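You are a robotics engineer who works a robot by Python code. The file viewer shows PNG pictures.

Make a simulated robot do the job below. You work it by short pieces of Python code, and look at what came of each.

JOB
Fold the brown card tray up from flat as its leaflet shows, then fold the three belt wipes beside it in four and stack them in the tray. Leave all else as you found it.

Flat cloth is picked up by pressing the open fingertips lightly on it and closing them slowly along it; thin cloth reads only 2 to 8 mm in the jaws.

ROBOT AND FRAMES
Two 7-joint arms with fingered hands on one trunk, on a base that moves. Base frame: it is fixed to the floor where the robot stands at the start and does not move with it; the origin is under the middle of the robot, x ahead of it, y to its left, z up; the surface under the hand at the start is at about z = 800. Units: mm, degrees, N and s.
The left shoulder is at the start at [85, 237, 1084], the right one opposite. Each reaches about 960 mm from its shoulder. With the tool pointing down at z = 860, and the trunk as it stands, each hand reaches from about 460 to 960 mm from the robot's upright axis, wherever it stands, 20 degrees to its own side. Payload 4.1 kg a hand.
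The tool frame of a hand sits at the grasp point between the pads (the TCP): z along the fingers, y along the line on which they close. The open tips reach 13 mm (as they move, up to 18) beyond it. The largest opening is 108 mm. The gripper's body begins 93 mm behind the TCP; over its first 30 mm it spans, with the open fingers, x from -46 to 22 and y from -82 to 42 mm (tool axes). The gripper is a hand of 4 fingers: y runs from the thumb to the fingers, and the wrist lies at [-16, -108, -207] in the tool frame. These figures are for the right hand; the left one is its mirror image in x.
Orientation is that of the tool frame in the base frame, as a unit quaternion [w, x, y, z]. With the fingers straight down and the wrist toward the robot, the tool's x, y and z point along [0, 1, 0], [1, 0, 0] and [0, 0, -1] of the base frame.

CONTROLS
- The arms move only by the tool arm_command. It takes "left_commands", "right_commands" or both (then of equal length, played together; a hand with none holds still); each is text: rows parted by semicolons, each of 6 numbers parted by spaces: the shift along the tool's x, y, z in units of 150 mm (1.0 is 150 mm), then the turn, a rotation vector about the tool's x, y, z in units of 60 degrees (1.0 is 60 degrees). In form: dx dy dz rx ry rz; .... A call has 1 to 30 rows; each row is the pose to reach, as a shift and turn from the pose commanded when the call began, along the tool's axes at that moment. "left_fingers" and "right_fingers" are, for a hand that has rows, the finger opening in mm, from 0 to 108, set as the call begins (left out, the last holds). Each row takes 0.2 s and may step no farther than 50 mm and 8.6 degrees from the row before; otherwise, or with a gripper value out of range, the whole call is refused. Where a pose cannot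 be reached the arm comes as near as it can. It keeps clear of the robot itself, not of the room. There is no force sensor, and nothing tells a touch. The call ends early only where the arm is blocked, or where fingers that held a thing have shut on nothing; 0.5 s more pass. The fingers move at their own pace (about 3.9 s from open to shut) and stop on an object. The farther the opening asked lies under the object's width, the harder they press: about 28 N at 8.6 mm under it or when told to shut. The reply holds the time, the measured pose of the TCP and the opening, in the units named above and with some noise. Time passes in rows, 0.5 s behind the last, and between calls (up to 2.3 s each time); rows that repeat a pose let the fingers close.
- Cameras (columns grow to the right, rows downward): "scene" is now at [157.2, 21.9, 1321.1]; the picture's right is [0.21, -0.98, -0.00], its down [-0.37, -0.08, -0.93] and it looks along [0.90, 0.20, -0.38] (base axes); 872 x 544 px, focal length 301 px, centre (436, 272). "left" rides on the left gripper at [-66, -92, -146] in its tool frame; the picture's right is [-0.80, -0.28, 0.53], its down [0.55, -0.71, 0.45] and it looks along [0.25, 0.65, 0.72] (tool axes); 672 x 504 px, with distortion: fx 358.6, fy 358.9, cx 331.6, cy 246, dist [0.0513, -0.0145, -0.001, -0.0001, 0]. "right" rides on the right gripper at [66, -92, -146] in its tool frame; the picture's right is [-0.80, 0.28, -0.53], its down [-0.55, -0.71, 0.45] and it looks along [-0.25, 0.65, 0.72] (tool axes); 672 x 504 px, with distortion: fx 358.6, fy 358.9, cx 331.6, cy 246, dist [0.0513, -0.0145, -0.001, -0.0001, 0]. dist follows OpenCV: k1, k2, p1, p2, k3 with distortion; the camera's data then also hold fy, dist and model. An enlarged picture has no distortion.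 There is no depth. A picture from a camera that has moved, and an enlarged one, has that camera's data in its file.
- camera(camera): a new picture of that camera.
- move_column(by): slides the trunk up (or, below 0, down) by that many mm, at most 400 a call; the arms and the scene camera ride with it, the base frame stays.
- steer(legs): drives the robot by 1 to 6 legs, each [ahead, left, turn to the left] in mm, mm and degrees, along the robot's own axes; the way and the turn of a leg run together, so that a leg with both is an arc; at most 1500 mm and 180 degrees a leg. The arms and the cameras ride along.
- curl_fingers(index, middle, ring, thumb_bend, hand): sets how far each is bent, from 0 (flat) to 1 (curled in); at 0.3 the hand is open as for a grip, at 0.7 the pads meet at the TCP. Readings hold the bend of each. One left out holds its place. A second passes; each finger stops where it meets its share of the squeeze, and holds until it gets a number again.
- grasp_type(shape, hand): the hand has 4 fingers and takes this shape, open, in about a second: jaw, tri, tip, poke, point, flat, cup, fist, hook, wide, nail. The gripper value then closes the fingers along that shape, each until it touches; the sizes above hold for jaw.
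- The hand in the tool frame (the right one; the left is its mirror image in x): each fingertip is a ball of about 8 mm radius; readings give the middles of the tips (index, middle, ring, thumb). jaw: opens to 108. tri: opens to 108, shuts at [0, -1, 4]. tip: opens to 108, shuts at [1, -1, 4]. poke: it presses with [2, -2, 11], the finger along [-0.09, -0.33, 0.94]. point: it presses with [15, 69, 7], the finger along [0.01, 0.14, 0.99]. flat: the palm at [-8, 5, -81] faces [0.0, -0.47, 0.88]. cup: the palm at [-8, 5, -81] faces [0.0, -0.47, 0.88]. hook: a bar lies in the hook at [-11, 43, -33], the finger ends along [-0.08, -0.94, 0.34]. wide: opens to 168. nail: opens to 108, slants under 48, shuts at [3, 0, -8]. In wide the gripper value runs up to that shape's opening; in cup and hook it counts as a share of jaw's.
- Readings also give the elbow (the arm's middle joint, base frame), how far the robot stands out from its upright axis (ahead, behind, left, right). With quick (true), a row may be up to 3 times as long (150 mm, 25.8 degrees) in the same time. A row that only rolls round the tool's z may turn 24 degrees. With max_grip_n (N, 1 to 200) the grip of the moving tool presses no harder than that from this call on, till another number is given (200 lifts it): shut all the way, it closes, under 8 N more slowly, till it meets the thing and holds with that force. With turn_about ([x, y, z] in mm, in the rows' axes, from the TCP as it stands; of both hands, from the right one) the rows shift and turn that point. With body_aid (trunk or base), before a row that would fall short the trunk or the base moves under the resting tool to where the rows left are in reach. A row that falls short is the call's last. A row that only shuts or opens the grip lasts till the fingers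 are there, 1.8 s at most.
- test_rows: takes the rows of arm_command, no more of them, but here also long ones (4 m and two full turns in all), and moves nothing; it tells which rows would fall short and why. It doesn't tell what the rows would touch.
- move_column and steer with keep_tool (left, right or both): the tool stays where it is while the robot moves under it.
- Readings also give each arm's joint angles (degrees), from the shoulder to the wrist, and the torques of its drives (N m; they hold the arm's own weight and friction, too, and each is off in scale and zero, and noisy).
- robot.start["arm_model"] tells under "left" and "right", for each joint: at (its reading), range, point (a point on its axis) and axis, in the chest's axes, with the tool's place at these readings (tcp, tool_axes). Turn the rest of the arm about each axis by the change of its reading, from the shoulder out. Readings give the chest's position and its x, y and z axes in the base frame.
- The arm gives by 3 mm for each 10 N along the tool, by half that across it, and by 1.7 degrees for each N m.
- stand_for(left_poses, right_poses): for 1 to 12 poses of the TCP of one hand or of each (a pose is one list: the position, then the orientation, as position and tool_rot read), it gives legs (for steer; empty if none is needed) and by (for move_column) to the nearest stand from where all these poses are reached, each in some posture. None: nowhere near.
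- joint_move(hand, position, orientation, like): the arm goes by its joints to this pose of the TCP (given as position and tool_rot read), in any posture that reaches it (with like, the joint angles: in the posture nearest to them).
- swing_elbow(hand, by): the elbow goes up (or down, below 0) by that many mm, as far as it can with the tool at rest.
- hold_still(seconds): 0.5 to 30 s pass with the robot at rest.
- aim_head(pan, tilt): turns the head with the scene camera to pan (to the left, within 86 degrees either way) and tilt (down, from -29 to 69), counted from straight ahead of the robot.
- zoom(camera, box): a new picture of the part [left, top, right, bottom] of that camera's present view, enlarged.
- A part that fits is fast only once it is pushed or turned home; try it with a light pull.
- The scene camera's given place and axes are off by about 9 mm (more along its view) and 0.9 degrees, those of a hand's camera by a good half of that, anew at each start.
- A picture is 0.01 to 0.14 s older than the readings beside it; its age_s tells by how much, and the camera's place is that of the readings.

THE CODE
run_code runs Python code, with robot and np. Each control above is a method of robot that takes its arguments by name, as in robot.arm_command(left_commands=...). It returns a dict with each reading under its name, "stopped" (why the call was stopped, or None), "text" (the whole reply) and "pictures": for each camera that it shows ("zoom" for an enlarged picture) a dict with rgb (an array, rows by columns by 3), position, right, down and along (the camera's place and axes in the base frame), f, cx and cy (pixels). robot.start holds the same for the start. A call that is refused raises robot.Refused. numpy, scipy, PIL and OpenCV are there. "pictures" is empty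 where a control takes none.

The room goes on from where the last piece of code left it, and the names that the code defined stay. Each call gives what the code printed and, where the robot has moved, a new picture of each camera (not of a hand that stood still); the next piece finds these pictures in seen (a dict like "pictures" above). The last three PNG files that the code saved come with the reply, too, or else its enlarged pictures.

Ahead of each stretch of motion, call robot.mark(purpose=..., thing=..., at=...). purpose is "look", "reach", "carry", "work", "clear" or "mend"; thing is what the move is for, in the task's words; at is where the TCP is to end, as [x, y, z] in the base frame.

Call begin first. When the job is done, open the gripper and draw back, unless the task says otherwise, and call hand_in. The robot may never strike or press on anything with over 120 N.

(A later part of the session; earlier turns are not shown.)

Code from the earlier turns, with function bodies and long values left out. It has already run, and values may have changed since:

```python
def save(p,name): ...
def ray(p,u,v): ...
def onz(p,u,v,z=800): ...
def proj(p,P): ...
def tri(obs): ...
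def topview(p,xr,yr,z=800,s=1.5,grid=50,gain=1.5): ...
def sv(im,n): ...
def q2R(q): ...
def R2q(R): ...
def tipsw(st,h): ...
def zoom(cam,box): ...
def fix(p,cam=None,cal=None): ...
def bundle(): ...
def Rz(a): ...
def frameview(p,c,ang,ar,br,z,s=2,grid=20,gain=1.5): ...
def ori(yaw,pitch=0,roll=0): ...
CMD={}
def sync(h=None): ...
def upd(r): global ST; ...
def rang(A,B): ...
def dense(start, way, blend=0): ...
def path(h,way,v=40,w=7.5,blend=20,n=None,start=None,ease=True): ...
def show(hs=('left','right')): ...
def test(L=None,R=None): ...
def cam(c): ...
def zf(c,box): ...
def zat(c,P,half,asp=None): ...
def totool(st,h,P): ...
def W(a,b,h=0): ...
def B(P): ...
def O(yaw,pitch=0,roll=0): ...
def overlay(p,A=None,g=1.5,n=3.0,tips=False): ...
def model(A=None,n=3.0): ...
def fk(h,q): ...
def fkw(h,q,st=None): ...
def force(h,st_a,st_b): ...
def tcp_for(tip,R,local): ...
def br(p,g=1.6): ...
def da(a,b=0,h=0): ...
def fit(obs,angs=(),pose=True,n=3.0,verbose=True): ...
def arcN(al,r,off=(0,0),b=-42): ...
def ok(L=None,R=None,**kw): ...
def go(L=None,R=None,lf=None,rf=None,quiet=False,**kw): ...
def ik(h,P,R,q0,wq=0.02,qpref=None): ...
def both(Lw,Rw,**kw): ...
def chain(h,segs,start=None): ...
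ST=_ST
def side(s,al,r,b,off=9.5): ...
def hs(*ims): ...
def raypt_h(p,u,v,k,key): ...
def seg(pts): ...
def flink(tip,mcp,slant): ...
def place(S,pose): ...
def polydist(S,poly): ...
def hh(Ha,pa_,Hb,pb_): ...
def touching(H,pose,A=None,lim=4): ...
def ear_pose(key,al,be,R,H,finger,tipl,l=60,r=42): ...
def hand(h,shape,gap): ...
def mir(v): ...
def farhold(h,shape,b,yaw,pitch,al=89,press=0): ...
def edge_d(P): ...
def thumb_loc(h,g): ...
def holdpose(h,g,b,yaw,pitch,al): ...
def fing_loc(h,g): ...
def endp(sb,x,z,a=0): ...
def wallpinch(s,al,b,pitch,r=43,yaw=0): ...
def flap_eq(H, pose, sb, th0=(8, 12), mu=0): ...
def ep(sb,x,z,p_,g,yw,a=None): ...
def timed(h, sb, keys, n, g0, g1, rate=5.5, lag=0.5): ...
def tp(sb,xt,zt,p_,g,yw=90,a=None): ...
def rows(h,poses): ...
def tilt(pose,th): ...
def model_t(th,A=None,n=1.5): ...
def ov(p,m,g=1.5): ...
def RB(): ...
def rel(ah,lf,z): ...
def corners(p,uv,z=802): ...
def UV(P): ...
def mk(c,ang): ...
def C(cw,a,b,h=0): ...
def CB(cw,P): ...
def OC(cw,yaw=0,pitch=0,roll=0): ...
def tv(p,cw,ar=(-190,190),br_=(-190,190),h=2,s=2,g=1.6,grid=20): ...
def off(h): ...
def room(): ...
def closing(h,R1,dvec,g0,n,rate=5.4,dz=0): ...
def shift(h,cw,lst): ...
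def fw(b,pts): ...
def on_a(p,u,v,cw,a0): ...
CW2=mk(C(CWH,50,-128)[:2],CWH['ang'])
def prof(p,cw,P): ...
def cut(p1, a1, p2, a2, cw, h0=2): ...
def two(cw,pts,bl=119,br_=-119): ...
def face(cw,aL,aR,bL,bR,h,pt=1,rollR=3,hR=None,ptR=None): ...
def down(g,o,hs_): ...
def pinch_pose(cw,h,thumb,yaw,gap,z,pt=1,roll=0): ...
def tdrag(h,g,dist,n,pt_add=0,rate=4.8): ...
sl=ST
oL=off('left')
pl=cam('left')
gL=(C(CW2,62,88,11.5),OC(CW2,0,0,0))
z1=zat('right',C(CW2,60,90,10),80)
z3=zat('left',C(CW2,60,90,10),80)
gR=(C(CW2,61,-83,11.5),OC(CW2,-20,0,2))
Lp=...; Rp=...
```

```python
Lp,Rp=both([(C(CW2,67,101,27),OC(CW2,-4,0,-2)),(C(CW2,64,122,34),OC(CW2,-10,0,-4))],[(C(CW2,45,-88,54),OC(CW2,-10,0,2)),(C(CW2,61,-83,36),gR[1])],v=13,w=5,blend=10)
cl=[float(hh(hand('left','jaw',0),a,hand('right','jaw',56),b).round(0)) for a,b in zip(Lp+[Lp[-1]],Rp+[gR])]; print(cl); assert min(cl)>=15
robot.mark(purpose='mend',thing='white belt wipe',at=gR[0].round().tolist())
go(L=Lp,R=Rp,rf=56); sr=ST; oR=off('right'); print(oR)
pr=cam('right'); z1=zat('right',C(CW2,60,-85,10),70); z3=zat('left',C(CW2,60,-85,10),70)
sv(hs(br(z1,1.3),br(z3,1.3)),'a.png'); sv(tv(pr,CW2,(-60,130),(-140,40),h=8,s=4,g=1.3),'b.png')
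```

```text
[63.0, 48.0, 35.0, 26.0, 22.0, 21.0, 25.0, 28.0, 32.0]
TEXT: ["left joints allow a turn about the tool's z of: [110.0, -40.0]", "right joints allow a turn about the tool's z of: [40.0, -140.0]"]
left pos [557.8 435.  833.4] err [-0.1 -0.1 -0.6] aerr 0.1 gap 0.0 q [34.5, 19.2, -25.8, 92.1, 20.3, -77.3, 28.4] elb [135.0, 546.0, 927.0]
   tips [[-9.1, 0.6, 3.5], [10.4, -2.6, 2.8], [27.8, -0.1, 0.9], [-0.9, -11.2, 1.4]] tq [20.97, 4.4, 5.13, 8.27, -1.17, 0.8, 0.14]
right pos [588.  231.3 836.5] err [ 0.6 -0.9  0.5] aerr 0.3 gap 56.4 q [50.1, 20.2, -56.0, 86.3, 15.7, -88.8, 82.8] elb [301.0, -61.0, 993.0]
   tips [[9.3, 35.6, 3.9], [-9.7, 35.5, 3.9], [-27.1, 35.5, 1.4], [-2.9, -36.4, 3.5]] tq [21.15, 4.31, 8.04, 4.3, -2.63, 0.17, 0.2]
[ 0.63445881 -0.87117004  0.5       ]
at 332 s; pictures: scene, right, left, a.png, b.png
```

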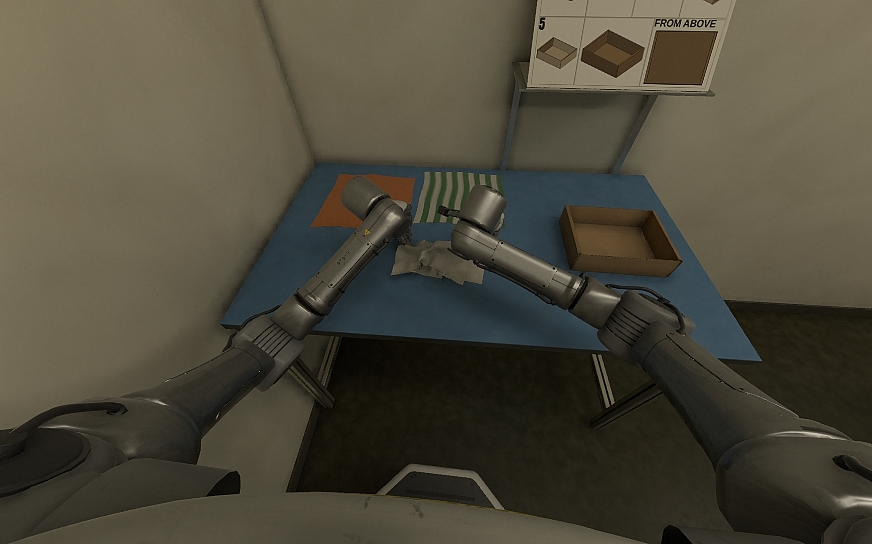

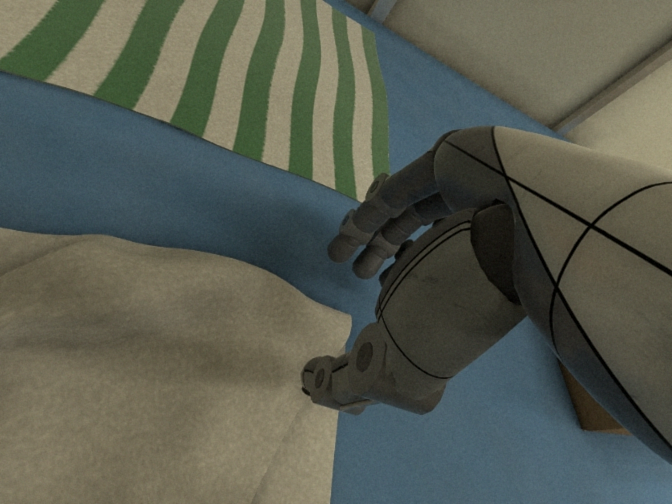

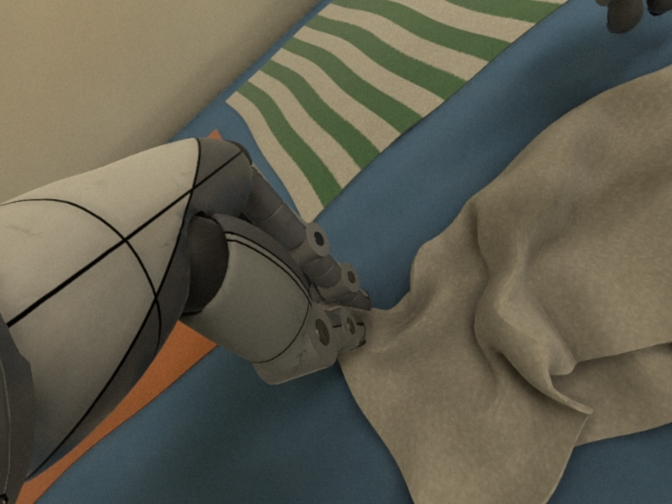

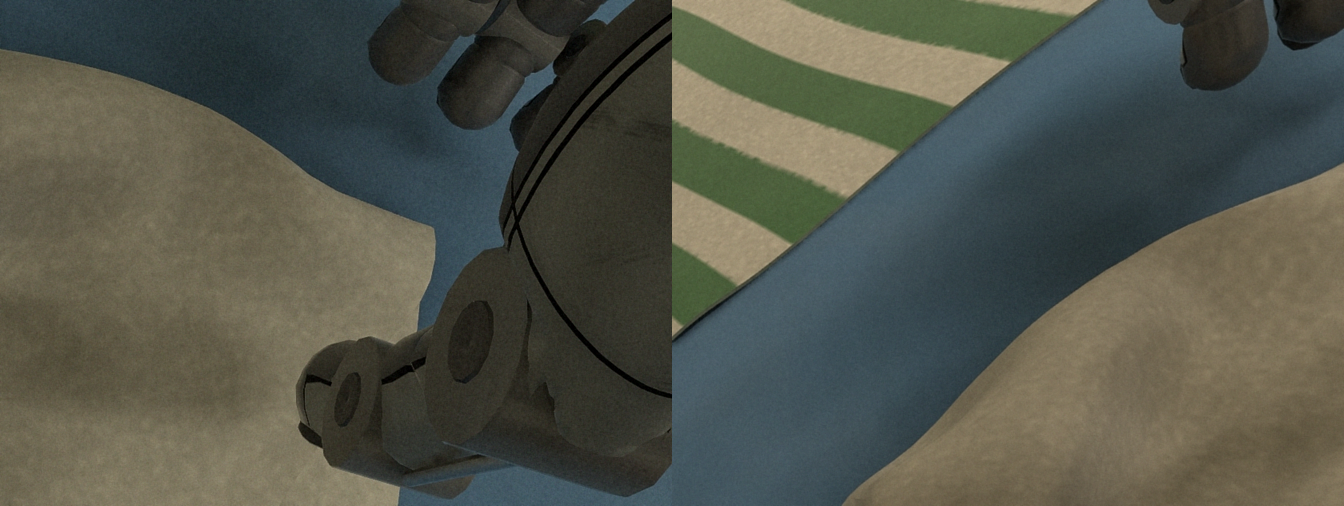

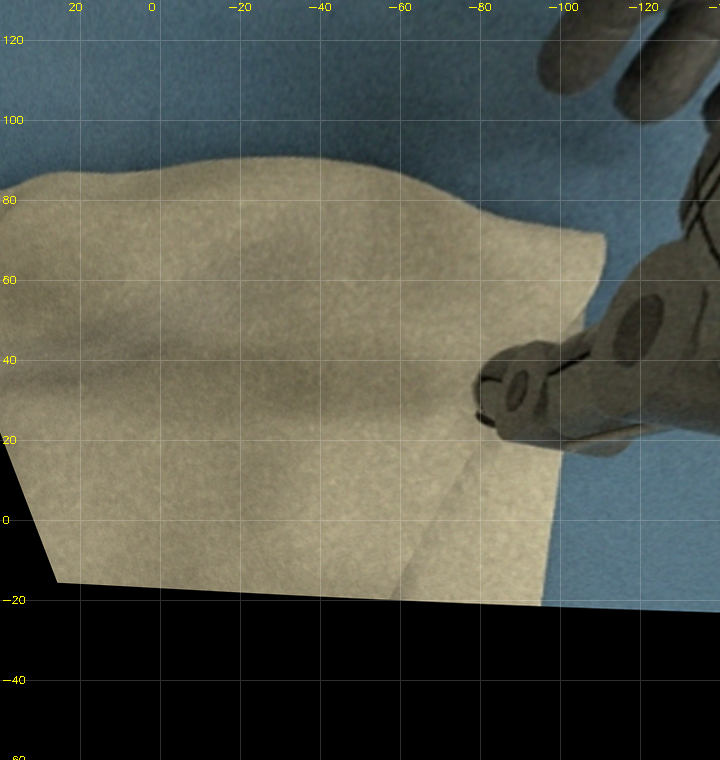

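```python
gR=(C(CW2,60,-81,11.0),OC(CW2,-20,0.5,1))
robot.mark(purpose='reach',thing='white belt wipe',at=gR[0].round().tolist())
go(R=down(gR,oR,[27,19,14,11.0]),quiet=True); print(force('right',sr,ST),CB(CW2,tipsw(ST,'right')).round(1))
go(R=tdrag('right',56,10,13),rf=0)
print(force('right',sr,ST))
z1=zat('right',C(CW2,60,-85,10),70); z3=zat('left',C(CW2,60,-85,10),90)
sv(hs(br(z1,1.3),br(z3,1.3)),'a.png')
```

```text
TEXT: ["right joints allow a turn about the tool's z of: [40.0, -130.0]"]
[ 1.4 -1.2  8.8] [[  96.9  -83.9   10.1]
 [  90.3 -101.7    9.7]
 [  84.3 -118.1   11.8]
 [  25.   -70.7   10.1]]
TEXT: ["right joints allow a turn about the tool's z of: [40.0, -130.0]"]
right pos [595.2 233.4 812.3] err [-0.   0.4  1.8] aerr 0.3 gap 0.0 q [50.4, 19.1, -58.2, 81.5, 15.3, -85.4, 83.3] elb [300.0, -53.0, 991.0]
   tips [[9.6, -3.2, 2.5], [-11.3, -5.4, 1.5], [-26.9, -0.3, 0.9], [1.4, -8.7, 0.7]] tq [19.77, 4.19, 7.98, 2.92, -2.3, 0.23, 0.27]
[-2.2 -0.3  3.9]
at 339 s; pictures: scene, right, a.png
```

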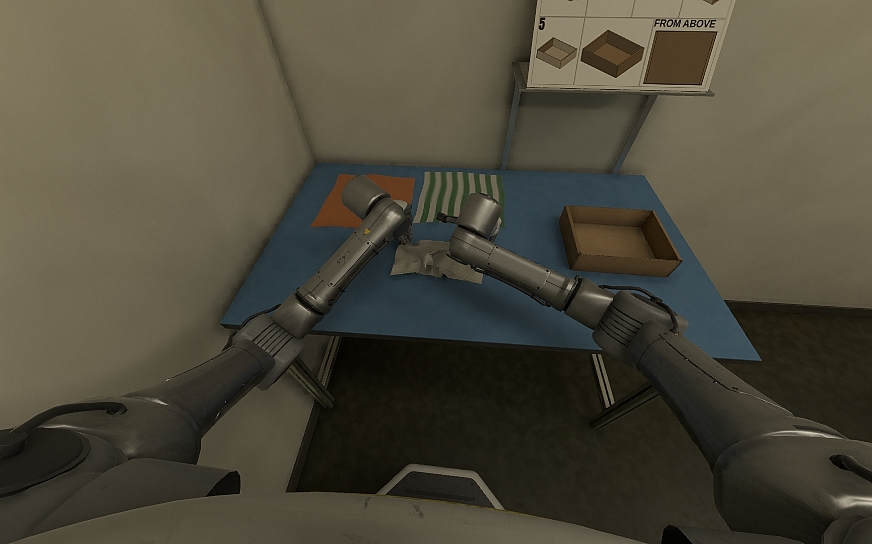

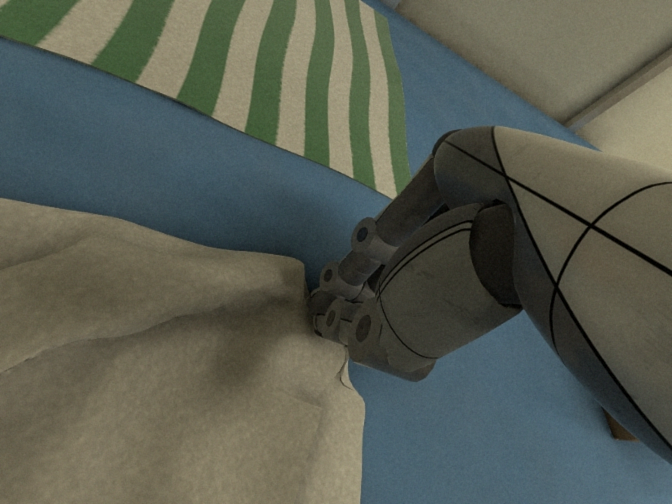

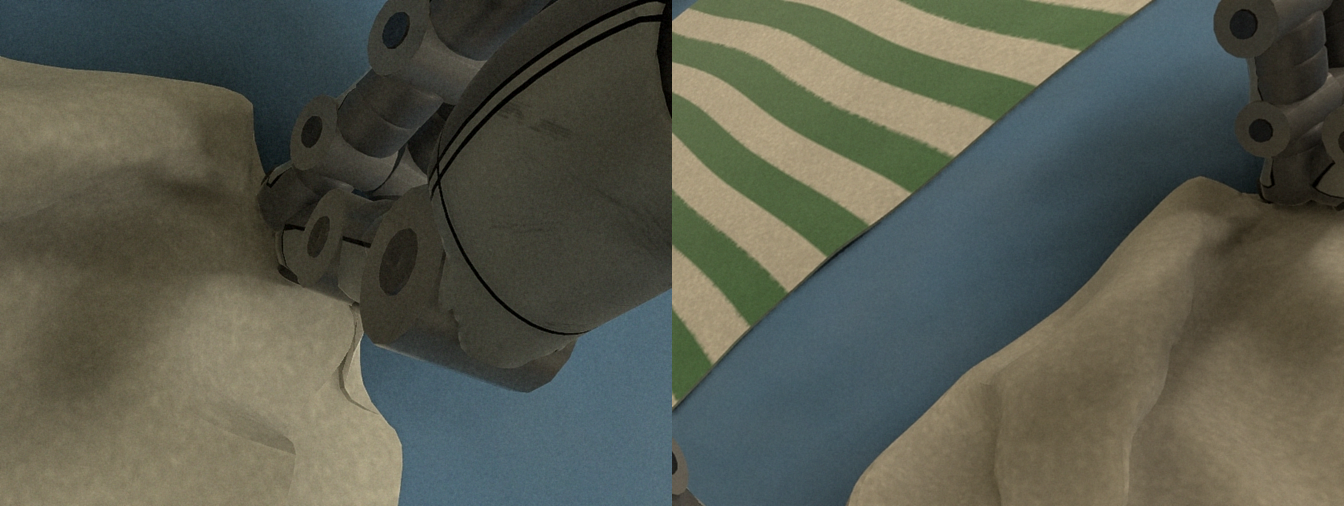

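```python
robot.mark(purpose='mend',thing='white belt wipe',at=(CMD['right'][0]+[0,0,24]).round().tolist())
go(R=shift('right',CW2,[(0,0,8),(0,-2,17),(0,-3,24)]))
pr=cam('right'); z1=zat('right',C(CW2,55,-85,10),70); z3=zat('left',C(CW2,60,-85,10),90)
sv(hs(br(z1,1.3),br(z3,1.3)),'a.png'); sv(tv(pr,CW2,(-60,130),(-140,40),h=8,s=4,g=1.3),'b.png')
```

```text
TEXT: ["right joints allow a turn about the tool's z of: [50.0, -130.0]"]
right pos [596.7 229.5 834.2] err [ 1.  -0.5 -0.3] aerr 0.2 gap 0.0 q [51.1, 20.0, -56.6, 84.1, 16.1, -88.1, 82.3] elb [304.0, -58.0, 997.0]
   tips [[8.7, -0.9, 2.3], [-10.6, -9.2, -0.2], [-26.9, -0.3, 0.9], [1.8, -6.6, -0.3]] tq [22.18, 3.04, 8.67, 3.67, -2.38, 0.0, 0.25]
at 340 s; pictures: scene, right, a.png, b.png
```

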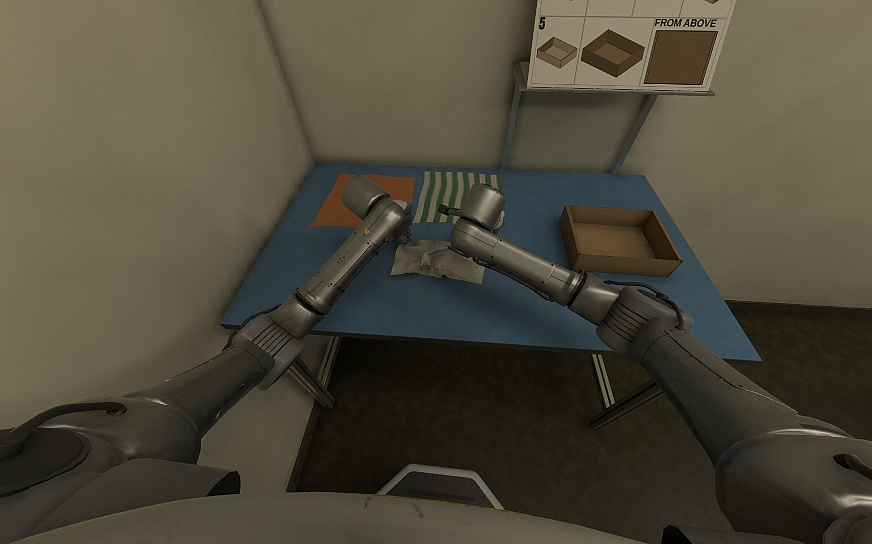

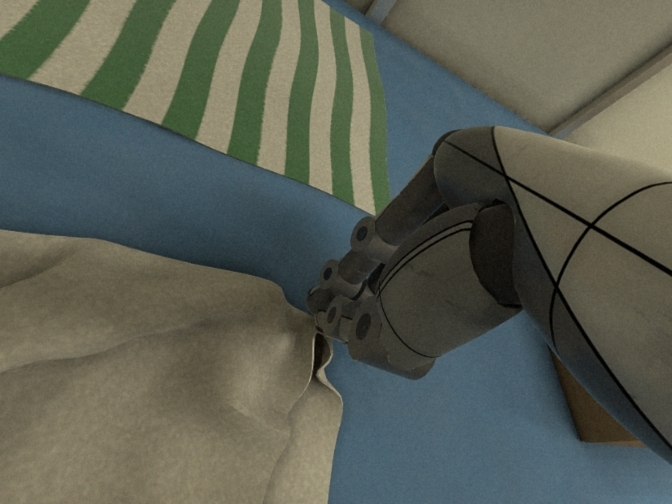

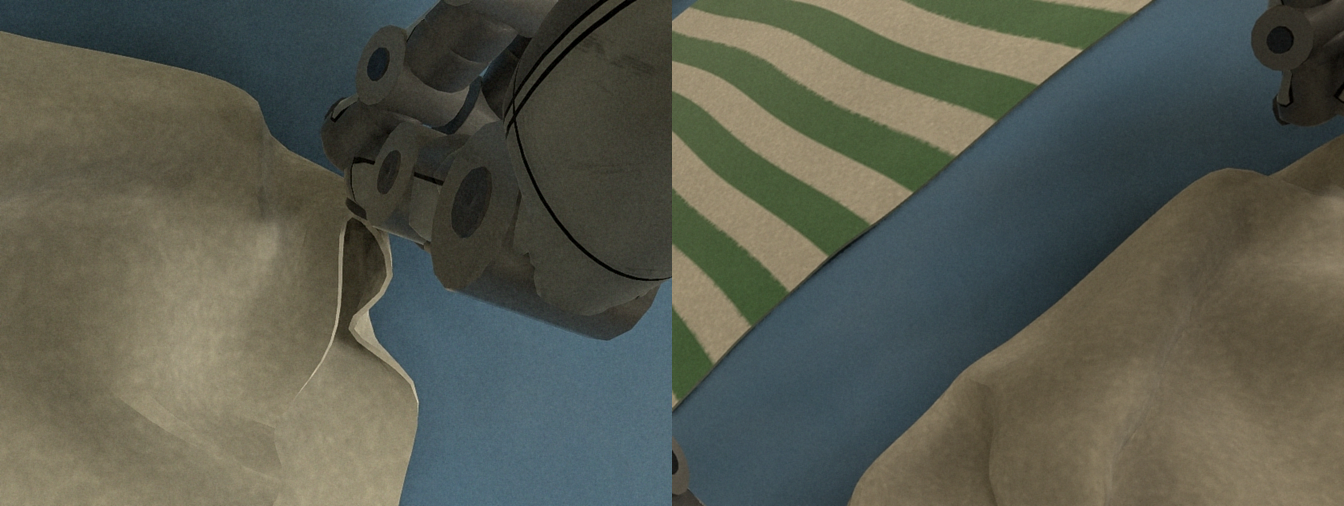

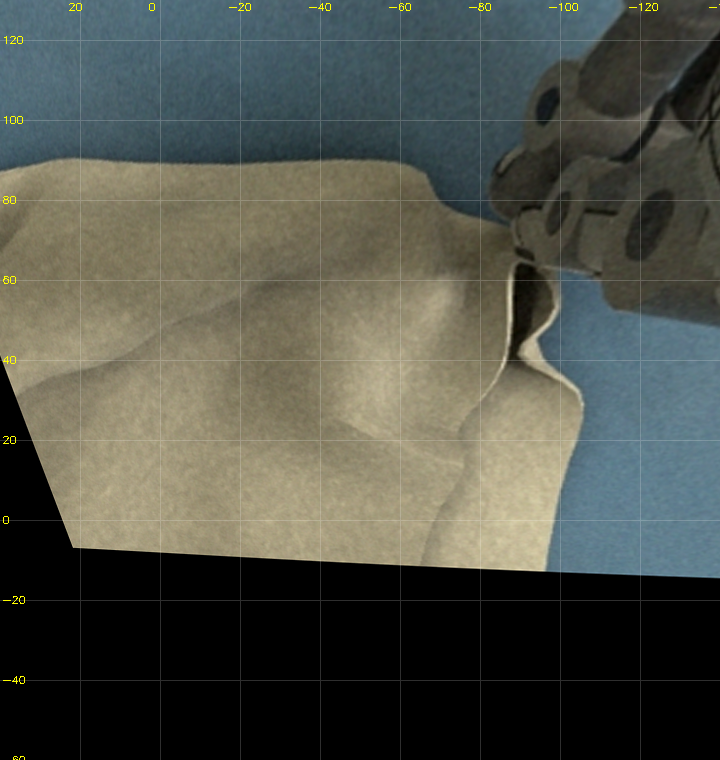

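```python
gR=pinch_pose(CW2,'right',(6,-55),-19,58,10.5,pt=1.5,roll=1)
print(CB(CW2,gR[0]).round(1), CB(CW2,gR[0]+np.array([[9,36.7,4],[-10,36.7,4],[-28,36.7,.5],[-3.5,-36.7,2.3]])@gR[1].T).round(1))
Lp,Rp=both([(C(CW2,64,132,36),OC(CW2,-12,0,-6))],[(C(CW2,55,-74,46),gR[1]),(gR[0]+[0,0,28],gR[1])],v=6,w=5,blend=8)
cl=[float(hh(hand('left','jaw',0),a,hand('right','jaw',56),b).round(0)) for a,b in zip(Lp+[Lp[-1]],Rp+[gR])]; print(cl)
```

```text
[[ 41.8 -63.6  10.5]] [[  79.5  -67.     7.6]
 [  73.3  -85.     7.3]
 [  67.4 -102.1   10.5]
 [   6.   -55.     7.2]]
[31.0, 28.0, 26.0, 24.0, 22.0, 21.0, 20.0, 19.0, 27.0]
at 340 s; pictures: none, as the robot has not moved
```

```python
robot.mark(purpose='mend',thing='white belt wipe',at=gR[0].round().tolist())
go(L=Lp+[Lp[-1]]*2,R=Rp+[Rp[-1]]*2,rf=58); sr=ST; oR=off('right'); print(oR)
pr0=pr; pr=cam('right'); z1b=zat('right',C(CW2,45,-75,10),70); z3=zat('left',C(CW2,50,-55,10),90)
sv(hs(br(z1b,1.3),br(z3,1.3)),'a.png'); sv(tv(pr,CW2,(-60,130),(-140,40),h=8,s=4,g=1.3),'b.png')
```

```text
TEXT: ["left joints allow a turn about the tool's z of: [100.0, -30.0]", "right joints allow a turn about the tool's z of: [40.0, -150.0]"]
left pos [556.2 444.7 836. ] err [-0.1 -0.2  0. ] aerr 0.2 gap 0.0 q [34.5, 21.3, -24.8, 92.6, 25.3, -76.1, 26.4] elb [133.0, 560.0, 931.0]
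   tips [[-9.1, 0.6, 3.5], [10.4, -2.6, 2.8], [27.8, -0.1, 0.9], [-0.9, -11.2, 1.4]] tq [20.3, 4.42, 6.11, 8.42, -1.05, 0.86, 0.05]
right pos [565.9 247.7 838.3] err [ 0.6 -0.5 -0.2] aerr 0.1 gap 58.2 q [49.7, 18.7, -57.8, 88.9, 13.3, -92.0, 84.0] elb [297.0, -53.0, 987.0]
   tips [[9.5, 37.4, 5.6], [-9.5, 36.7, 4.6], [-26.5, 37.8, 1.3], [-3.3, -36.8, 2.8]] tq [21.71, 2.82, 8.23, 3.63, -2.52, 0.04, 0.28]
[ 0.59949015 -0.53927286 -0.2       ]
at 342 s; pictures: scene, right, left, a.png, b.png
```

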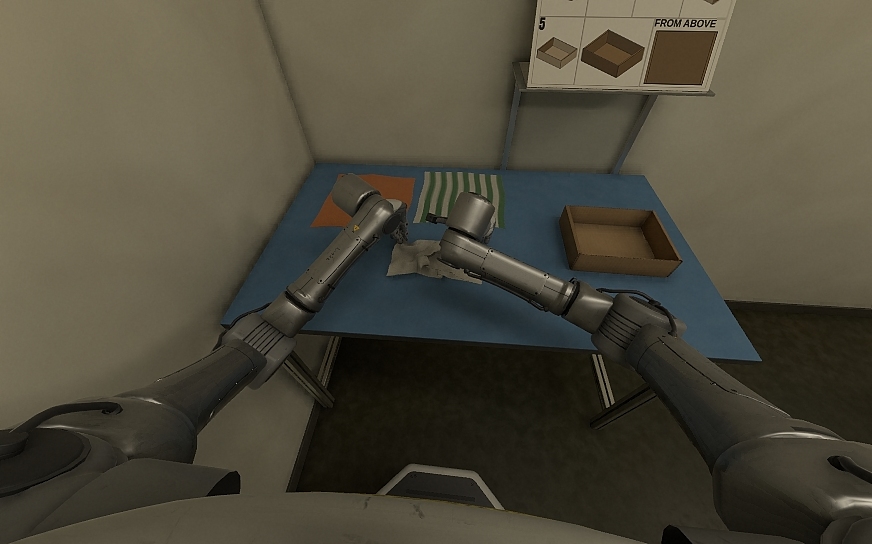

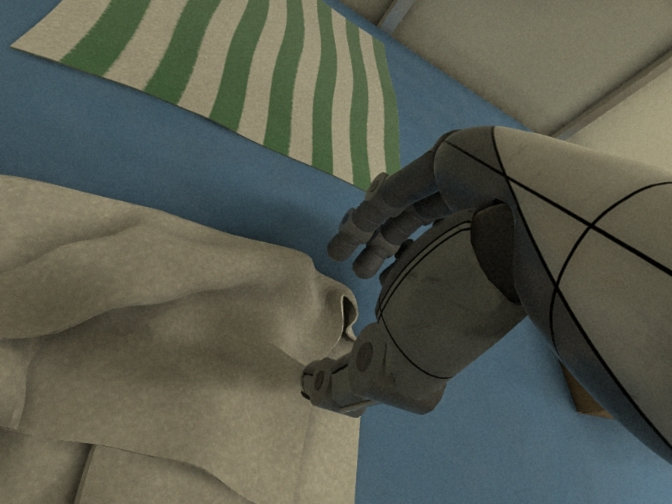

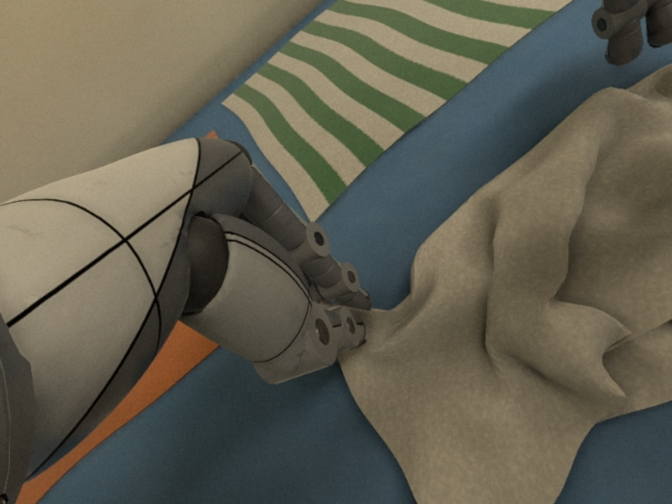

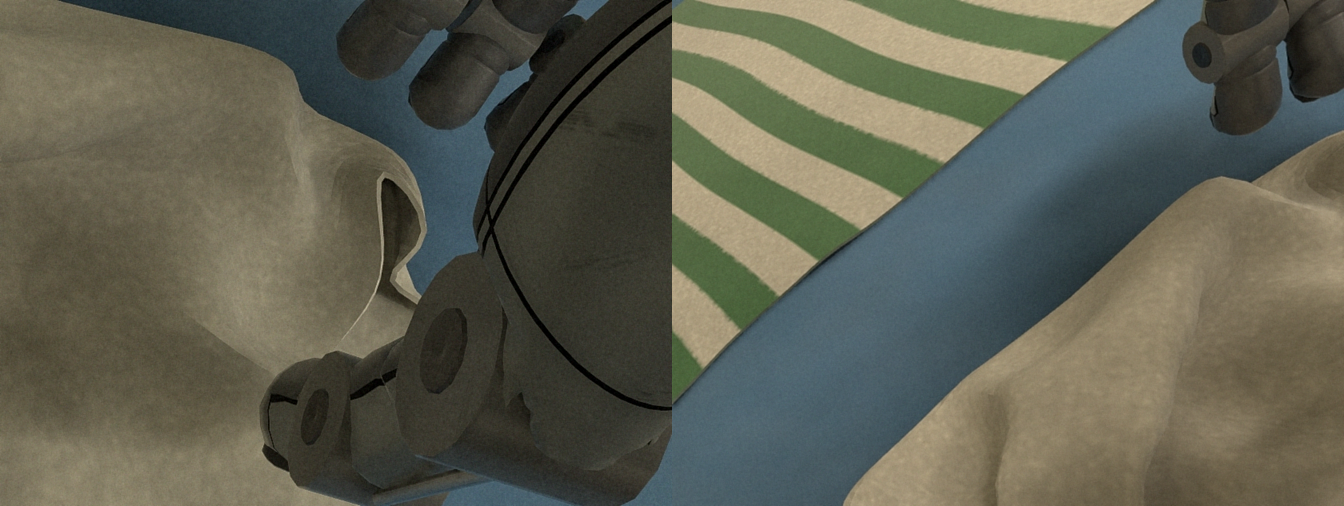

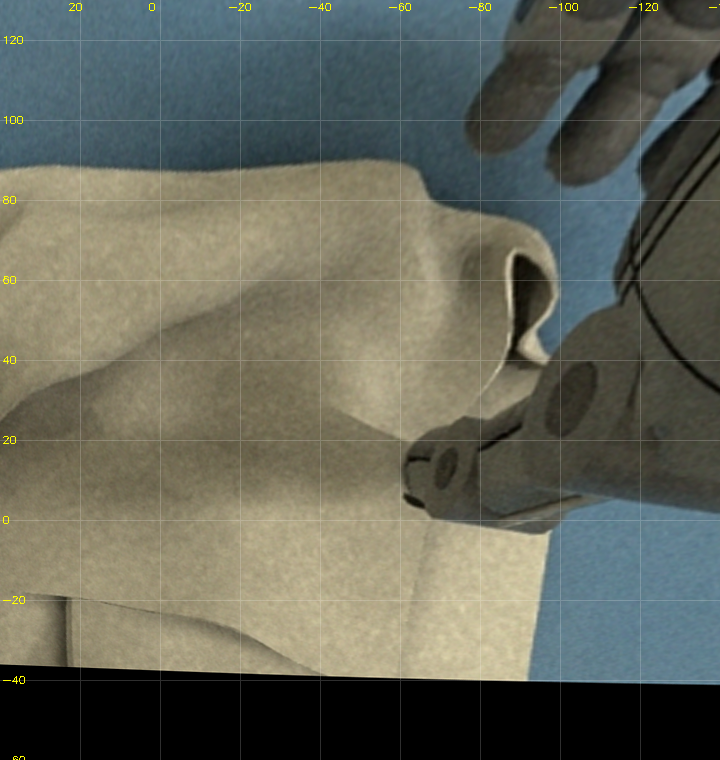

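```python
gR=pinch_pose(CW2,'right',(11,-56),-19,58,11,pt=1.5,roll=0)
robot.mark(purpose='reach',thing='white belt wipe',at=gR[0].round().tolist())
go(R=down(gR,oR,[27,19,14,11.0]),quiet=True); print(force('right',sr,ST),CB(CW2,tipsw(ST,'right')).round(1))
go(R=tdrag('right',58,20,13),rf=0)
print(force('right',sr,ST))
z1=zat('right',C(CW2,60,-75,10),70); z3=zat('left',C(CW2,60,-65,10),90)
sv(hs(br(z1,1.3),br(z3,1.3)),'a.png')
```

```text
TEXT: ["right joints allow a turn about the tool's z of: [40.0, -140.0]"]
[ 1.6 -1.4  7.2] [[  85.6  -68.3    9.5]
 [  78.7  -86.    10.4]
 [  74.1 -102.4   13.7]
 [  11.2  -56.2   10.8]]
TEXT: ["right joints allow a turn about the tool's z of: [50.0, -130.0]"]
right pos [589.7 245.2 813.5] err [0.2 0.  2.3] aerr 0.2 gap 1.2 q [50.8, 17.8, -59.3, 81.1, 14.1, -86.2, 83.2] elb [300.0, -44.0, 991.0]
   tips [[7.2, -6.0, 1.0], [-10.2, -3.4, 1.9], [-27.2, 0.0, 0.1], [-1.0, -20.6, 2.1]] tq [18.56, 4.67, 7.22, 2.93, -2.19, -0.01, 0.27]
[-1.4  0.3  3.8]
at 347 s; pictures: scene, right, a.png
```

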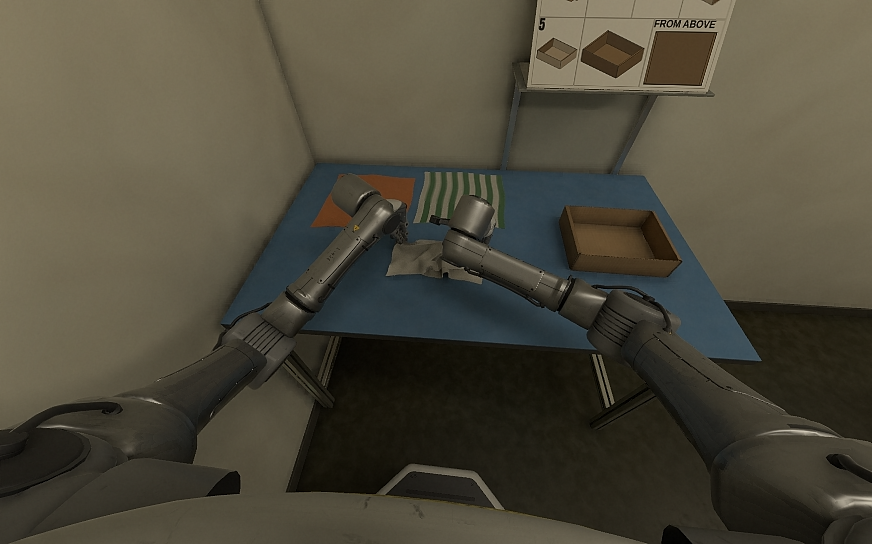

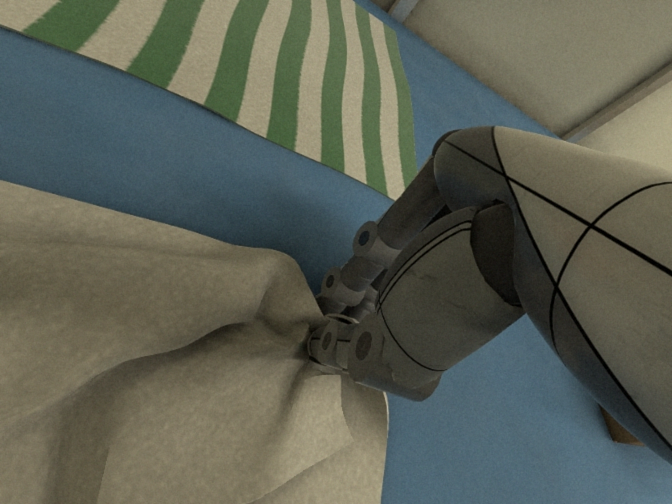

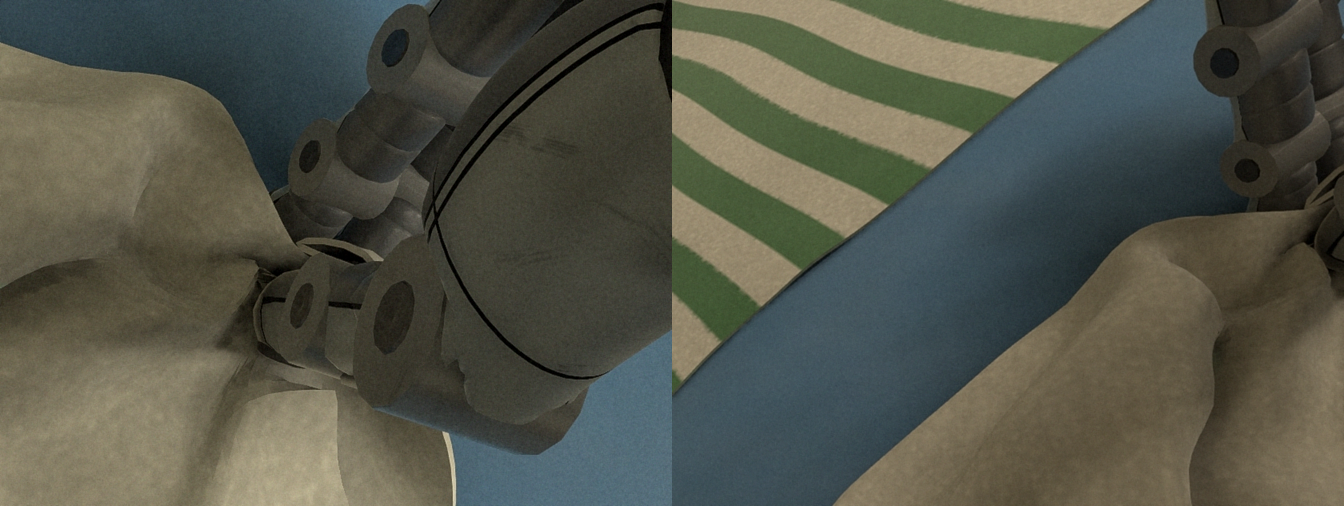

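```python
Lw=[(C(CW2,55,132,70),OC(CW2,-6,2,-3)),(C(CW2,20,100,175),OC(CW2,0,8,0))]
Rw=[(C(CW2,55,-85,62),OC(CW2,-8,2,0)),(C(CW2,20,-128,175),OC(CW2,0,8,0))]
Lp,Rp=both(Lw,Rw,v=22,w=5,blend=25)
cl=[float(hh(hand('left','jaw',0),a,hand('right','jaw',0),b).round(0)) for a,b in zip(Lp,Rp)]; print(cl,[round(float(np.linalg.norm(a[0]-b[0]))) for a,b in zip(Lp,Rp)])
robot.mark(purpose='mend',thing='white belt wipe',at=Rw[-1][0].round().tolist())
go(L=Lp,R=Rp); room()
z=zat('scene',C(CW2,20,-14,90),200); sv(br(z,1.3),'a.png')
```

```text
[35.0, 33.0, 34.0, 35.0, 35.0, 35.0, 36.0, 38.0, 39.0, 40.0] [207, 211, 214, 217, 219, 221, 223, 225, 227, 228]
TEXT: ["left joints allow a turn about the tool's z of: [240.0, -40.0]", "right joints allow a turn about the tool's z of: [90.0, -240.0]"]
left pos [517.9 404.5 974.5] err [-0.  -1.9 -0.5] aerr 0.2 gap 0.0 q [38.8, 17.3, -27.4, 111.7, 7.4, -99.2, 41.1] elb [160.0, 532.0, 942.0]
   tips [[-9.1, 0.6, 3.5], [10.4, -2.6, 2.8], [27.8, -0.1, 0.9], [-0.9, -11.2, 1.4]] tq [19.62, 4.26, 6.14, 6.27, -1.55, 0.22, -0.06]
right pos [554.8 180.3 975.3] err [ 0.8 -1.   0.3] aerr 0.2 gap 0.0 q [51.9, 36.2, -51.3, 113.8, 23.3, -91.7, 68.6] elb [314.0, -157.0, 1045.0]
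   tips [[7.6, -4.0, 2.8], [-10.2, -1.9, 2.9], [-27.2, 0.0, 0.1], [-0.9, -20.0, 1.0]] tq [20.08, 6.99, 10.37, 2.35, -2.61, -0.33, 0.0]
elbows [[-99.0, 975.0], [-67.0, 270.0]] 942.0 1045.0 stands out [720.0, 290.0, 380.0, 470.0]
at 349 s; pictures: scene, right, left, a.png
```

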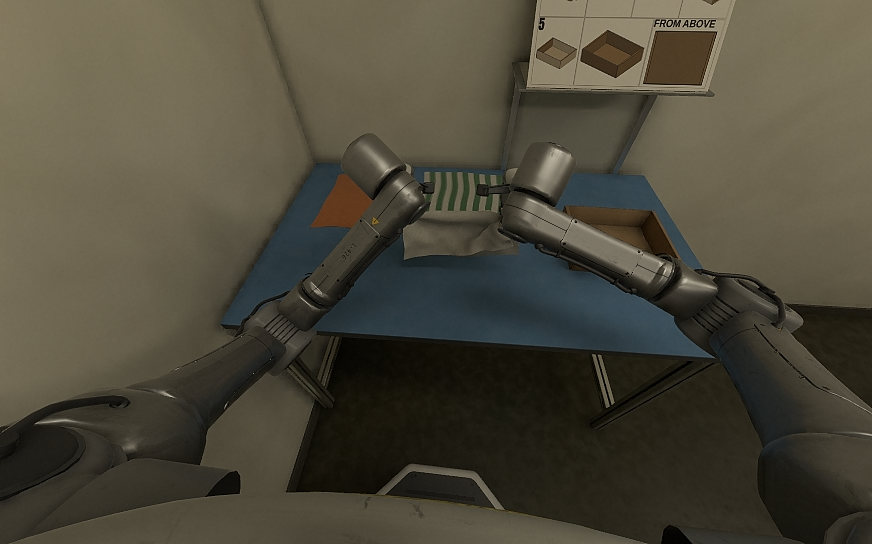

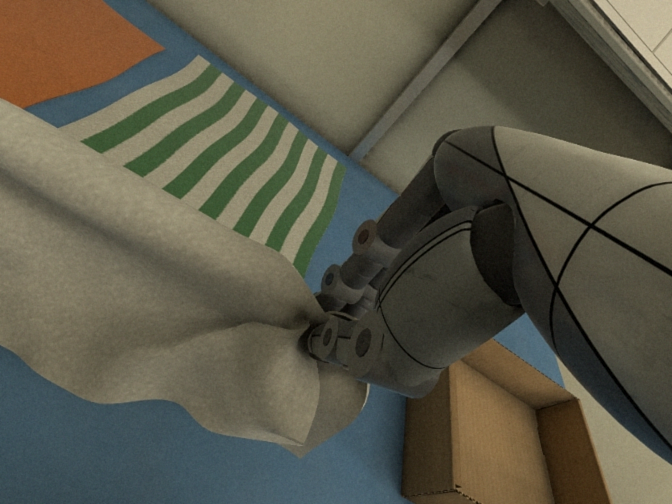

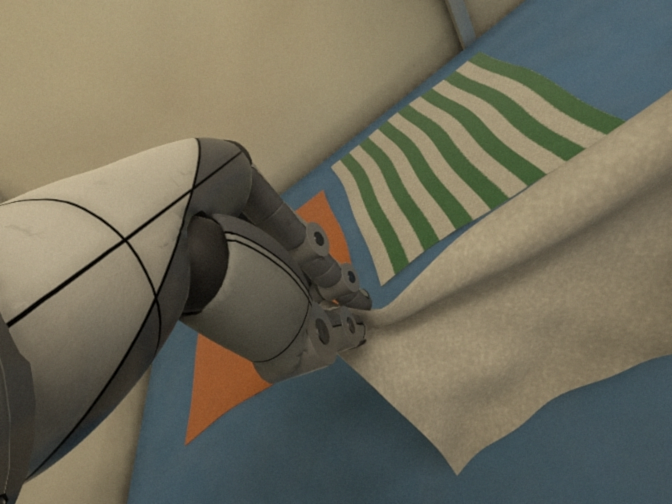

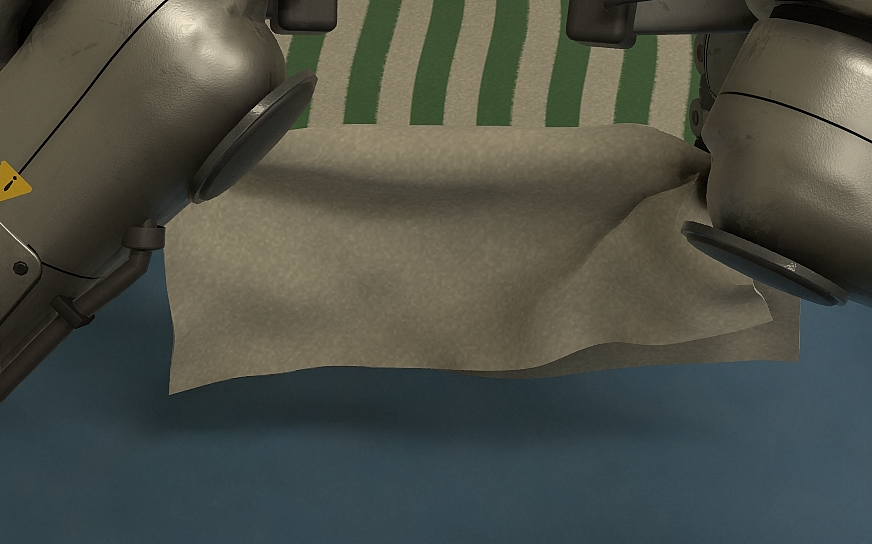

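```python
pl=cam('left'); pr=cam('right')
for nm,o in [('L top',[(z,169,394),(pl,457,476)]),('R top',[(z,773,321),(pr,303,447)]),('R bot',[(z,800,360),(pr,300,457)])]:
    X,e=tri(o); print(nm,CB(CW2,X).round(0),e)
z1=zf('right',[200,300,440,480]); sv(br(z1,1.3),'a.png')
```

```text
L top [[-37. 106.  61.]] [0.6, 0.6]
R top [[ -27. -156.  123.]] [0.4, 0.4]
R bot [[ -21. -172.   93.]] [1.1, 1.1]
at 350 s; pictures: a.png
```

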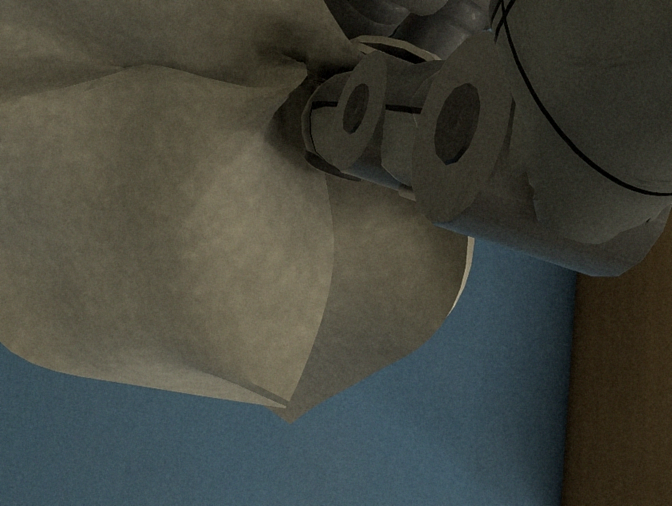

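```python
pts=[(22,115,8),(55,55,6),(92,22,4),(105,17,3)]
Lw=[(C(CW2,a_,101,h),OC(CW2,0,p_)) for a_,h,p_ in pts]; Rw=[(C(CW2,a_,-129,h),OC(CW2,-3,p_)) for a_,h,p_ in pts]
Lp,Rp=both(Lw,Rw,v=18,w=5,blend=20)
robot.mark(purpose='work',thing='white belt wipe',at=Rw[-1][0].round().tolist())
go(L=Lp,R=Rp)
z=zat('scene',C(CW2,30,-14,0),200); pl=cam('left'); pr=cam('right'); sv(br(z,1.3),'a.png')
sv(hs(tv(pl,CW2,(-80,150),(-190,150),h=4,s=2,g=1.3),tv(pr,CW2,(-80,150),(-190,150),h=4,s=2,g=1.3)),'b.png')
```

```text
TEXT: ["left joints allow a turn about the tool's z of: [100.0, -40.0]", "right joints allow a turn about the tool's z of: [50.0, -100.0]"]
left pos [601.9 419.5 818.7] err [ 0.2 -1.3  1.7] aerr 0.1 gap 0.0 q [39.2, 14.9, -31.3, 80.3, 8.2, -73.0, 40.5] elb [164.0, 514.0, 939.0]
   tips [[-9.1, 0.6, 3.5], [10.4, -2.6, 2.8], [27.8, -0.1, 0.9], [-0.9, -11.2, 1.4]] tq [19.82, 4.91, 5.56, 7.0, -1.58, 0.19, -0.18]
right pos [638.6 193.  817.5] err [ 0.5 -0.7  0.5] aerr 0.3 gap 0.0 q [50.5, 27.1, -58.3, 81.5, 20.2, -69.1, 66.9] elb [307.0, -104.0, 1010.0]
   tips [[6.7, -4.0, 1.5], [-10.2, -1.9, 2.9], [-27.2, 0.0, 0.1], [-0.9, -20.0, 1.0]] tq [21.58, 7.42, 9.39, 3.24, -2.83, -0.15, 0.13]
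at 353 s; pictures: scene, right, left, a.png, b.png
```

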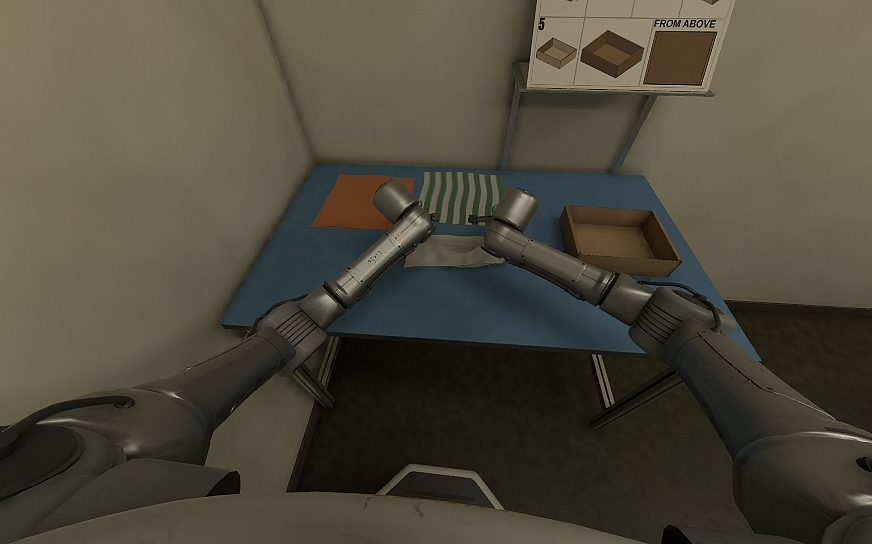

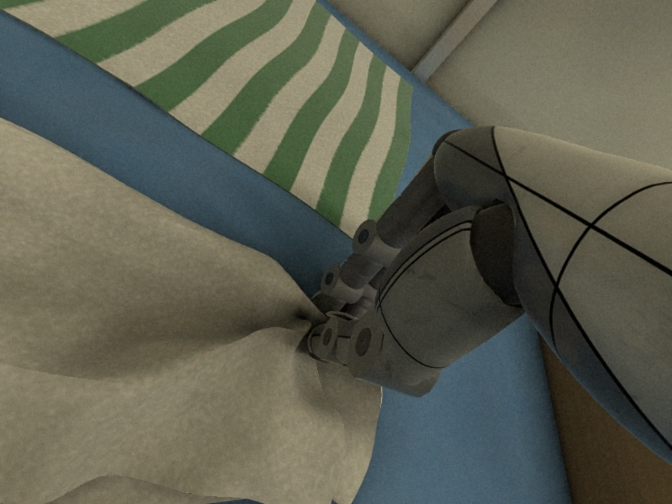

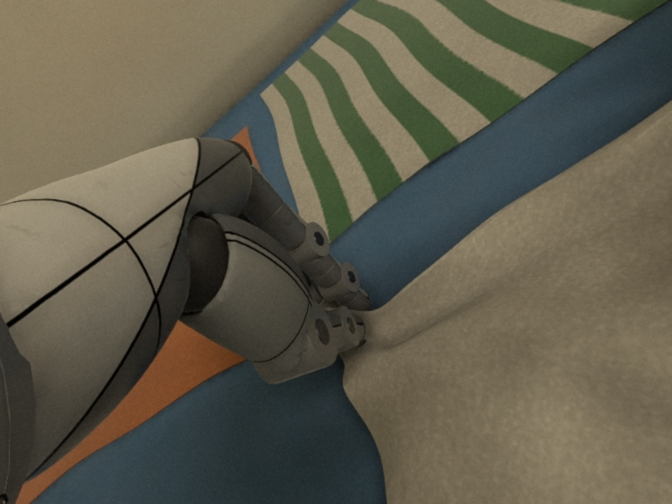

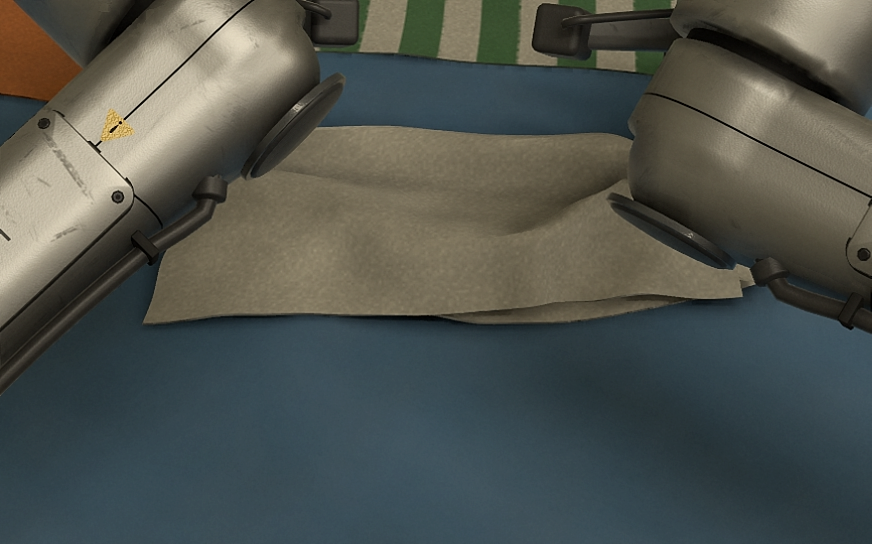

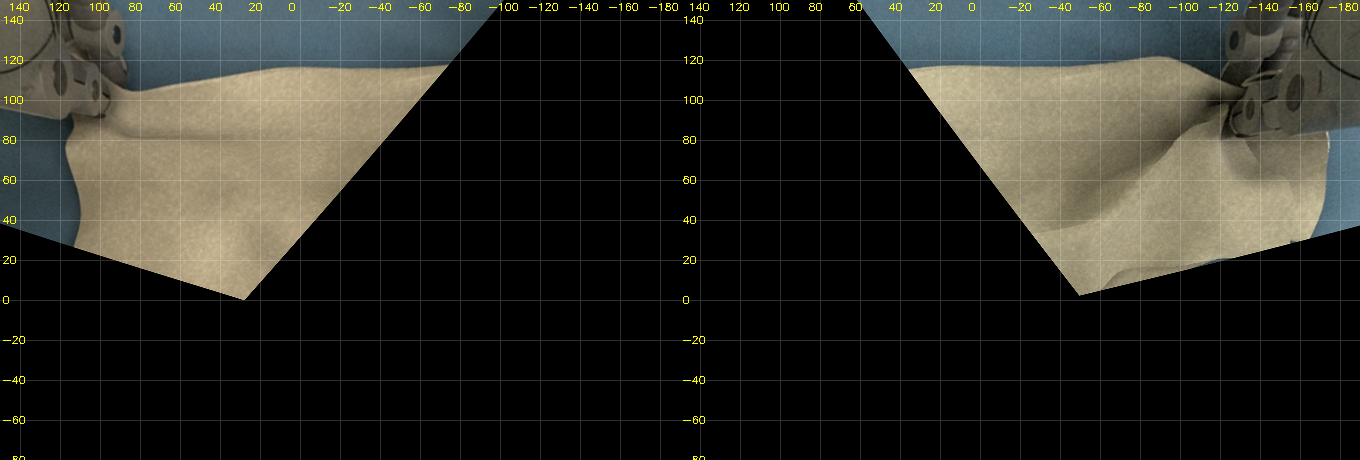

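```python
za=zat('scene',C(CW2,-5,50,0),90); zb=zat('scene',C(CW2,5,-100,0),90)
sv(np.vstack([br(za,1.5),br(zb,1.5)]),'a.png'); sv(tv(z,CW2,(-80,150),(-200,150),h=3,s=3,g=1.3),'b.png')
```

```text
at 353 s; pictures: a.png, b.png
```

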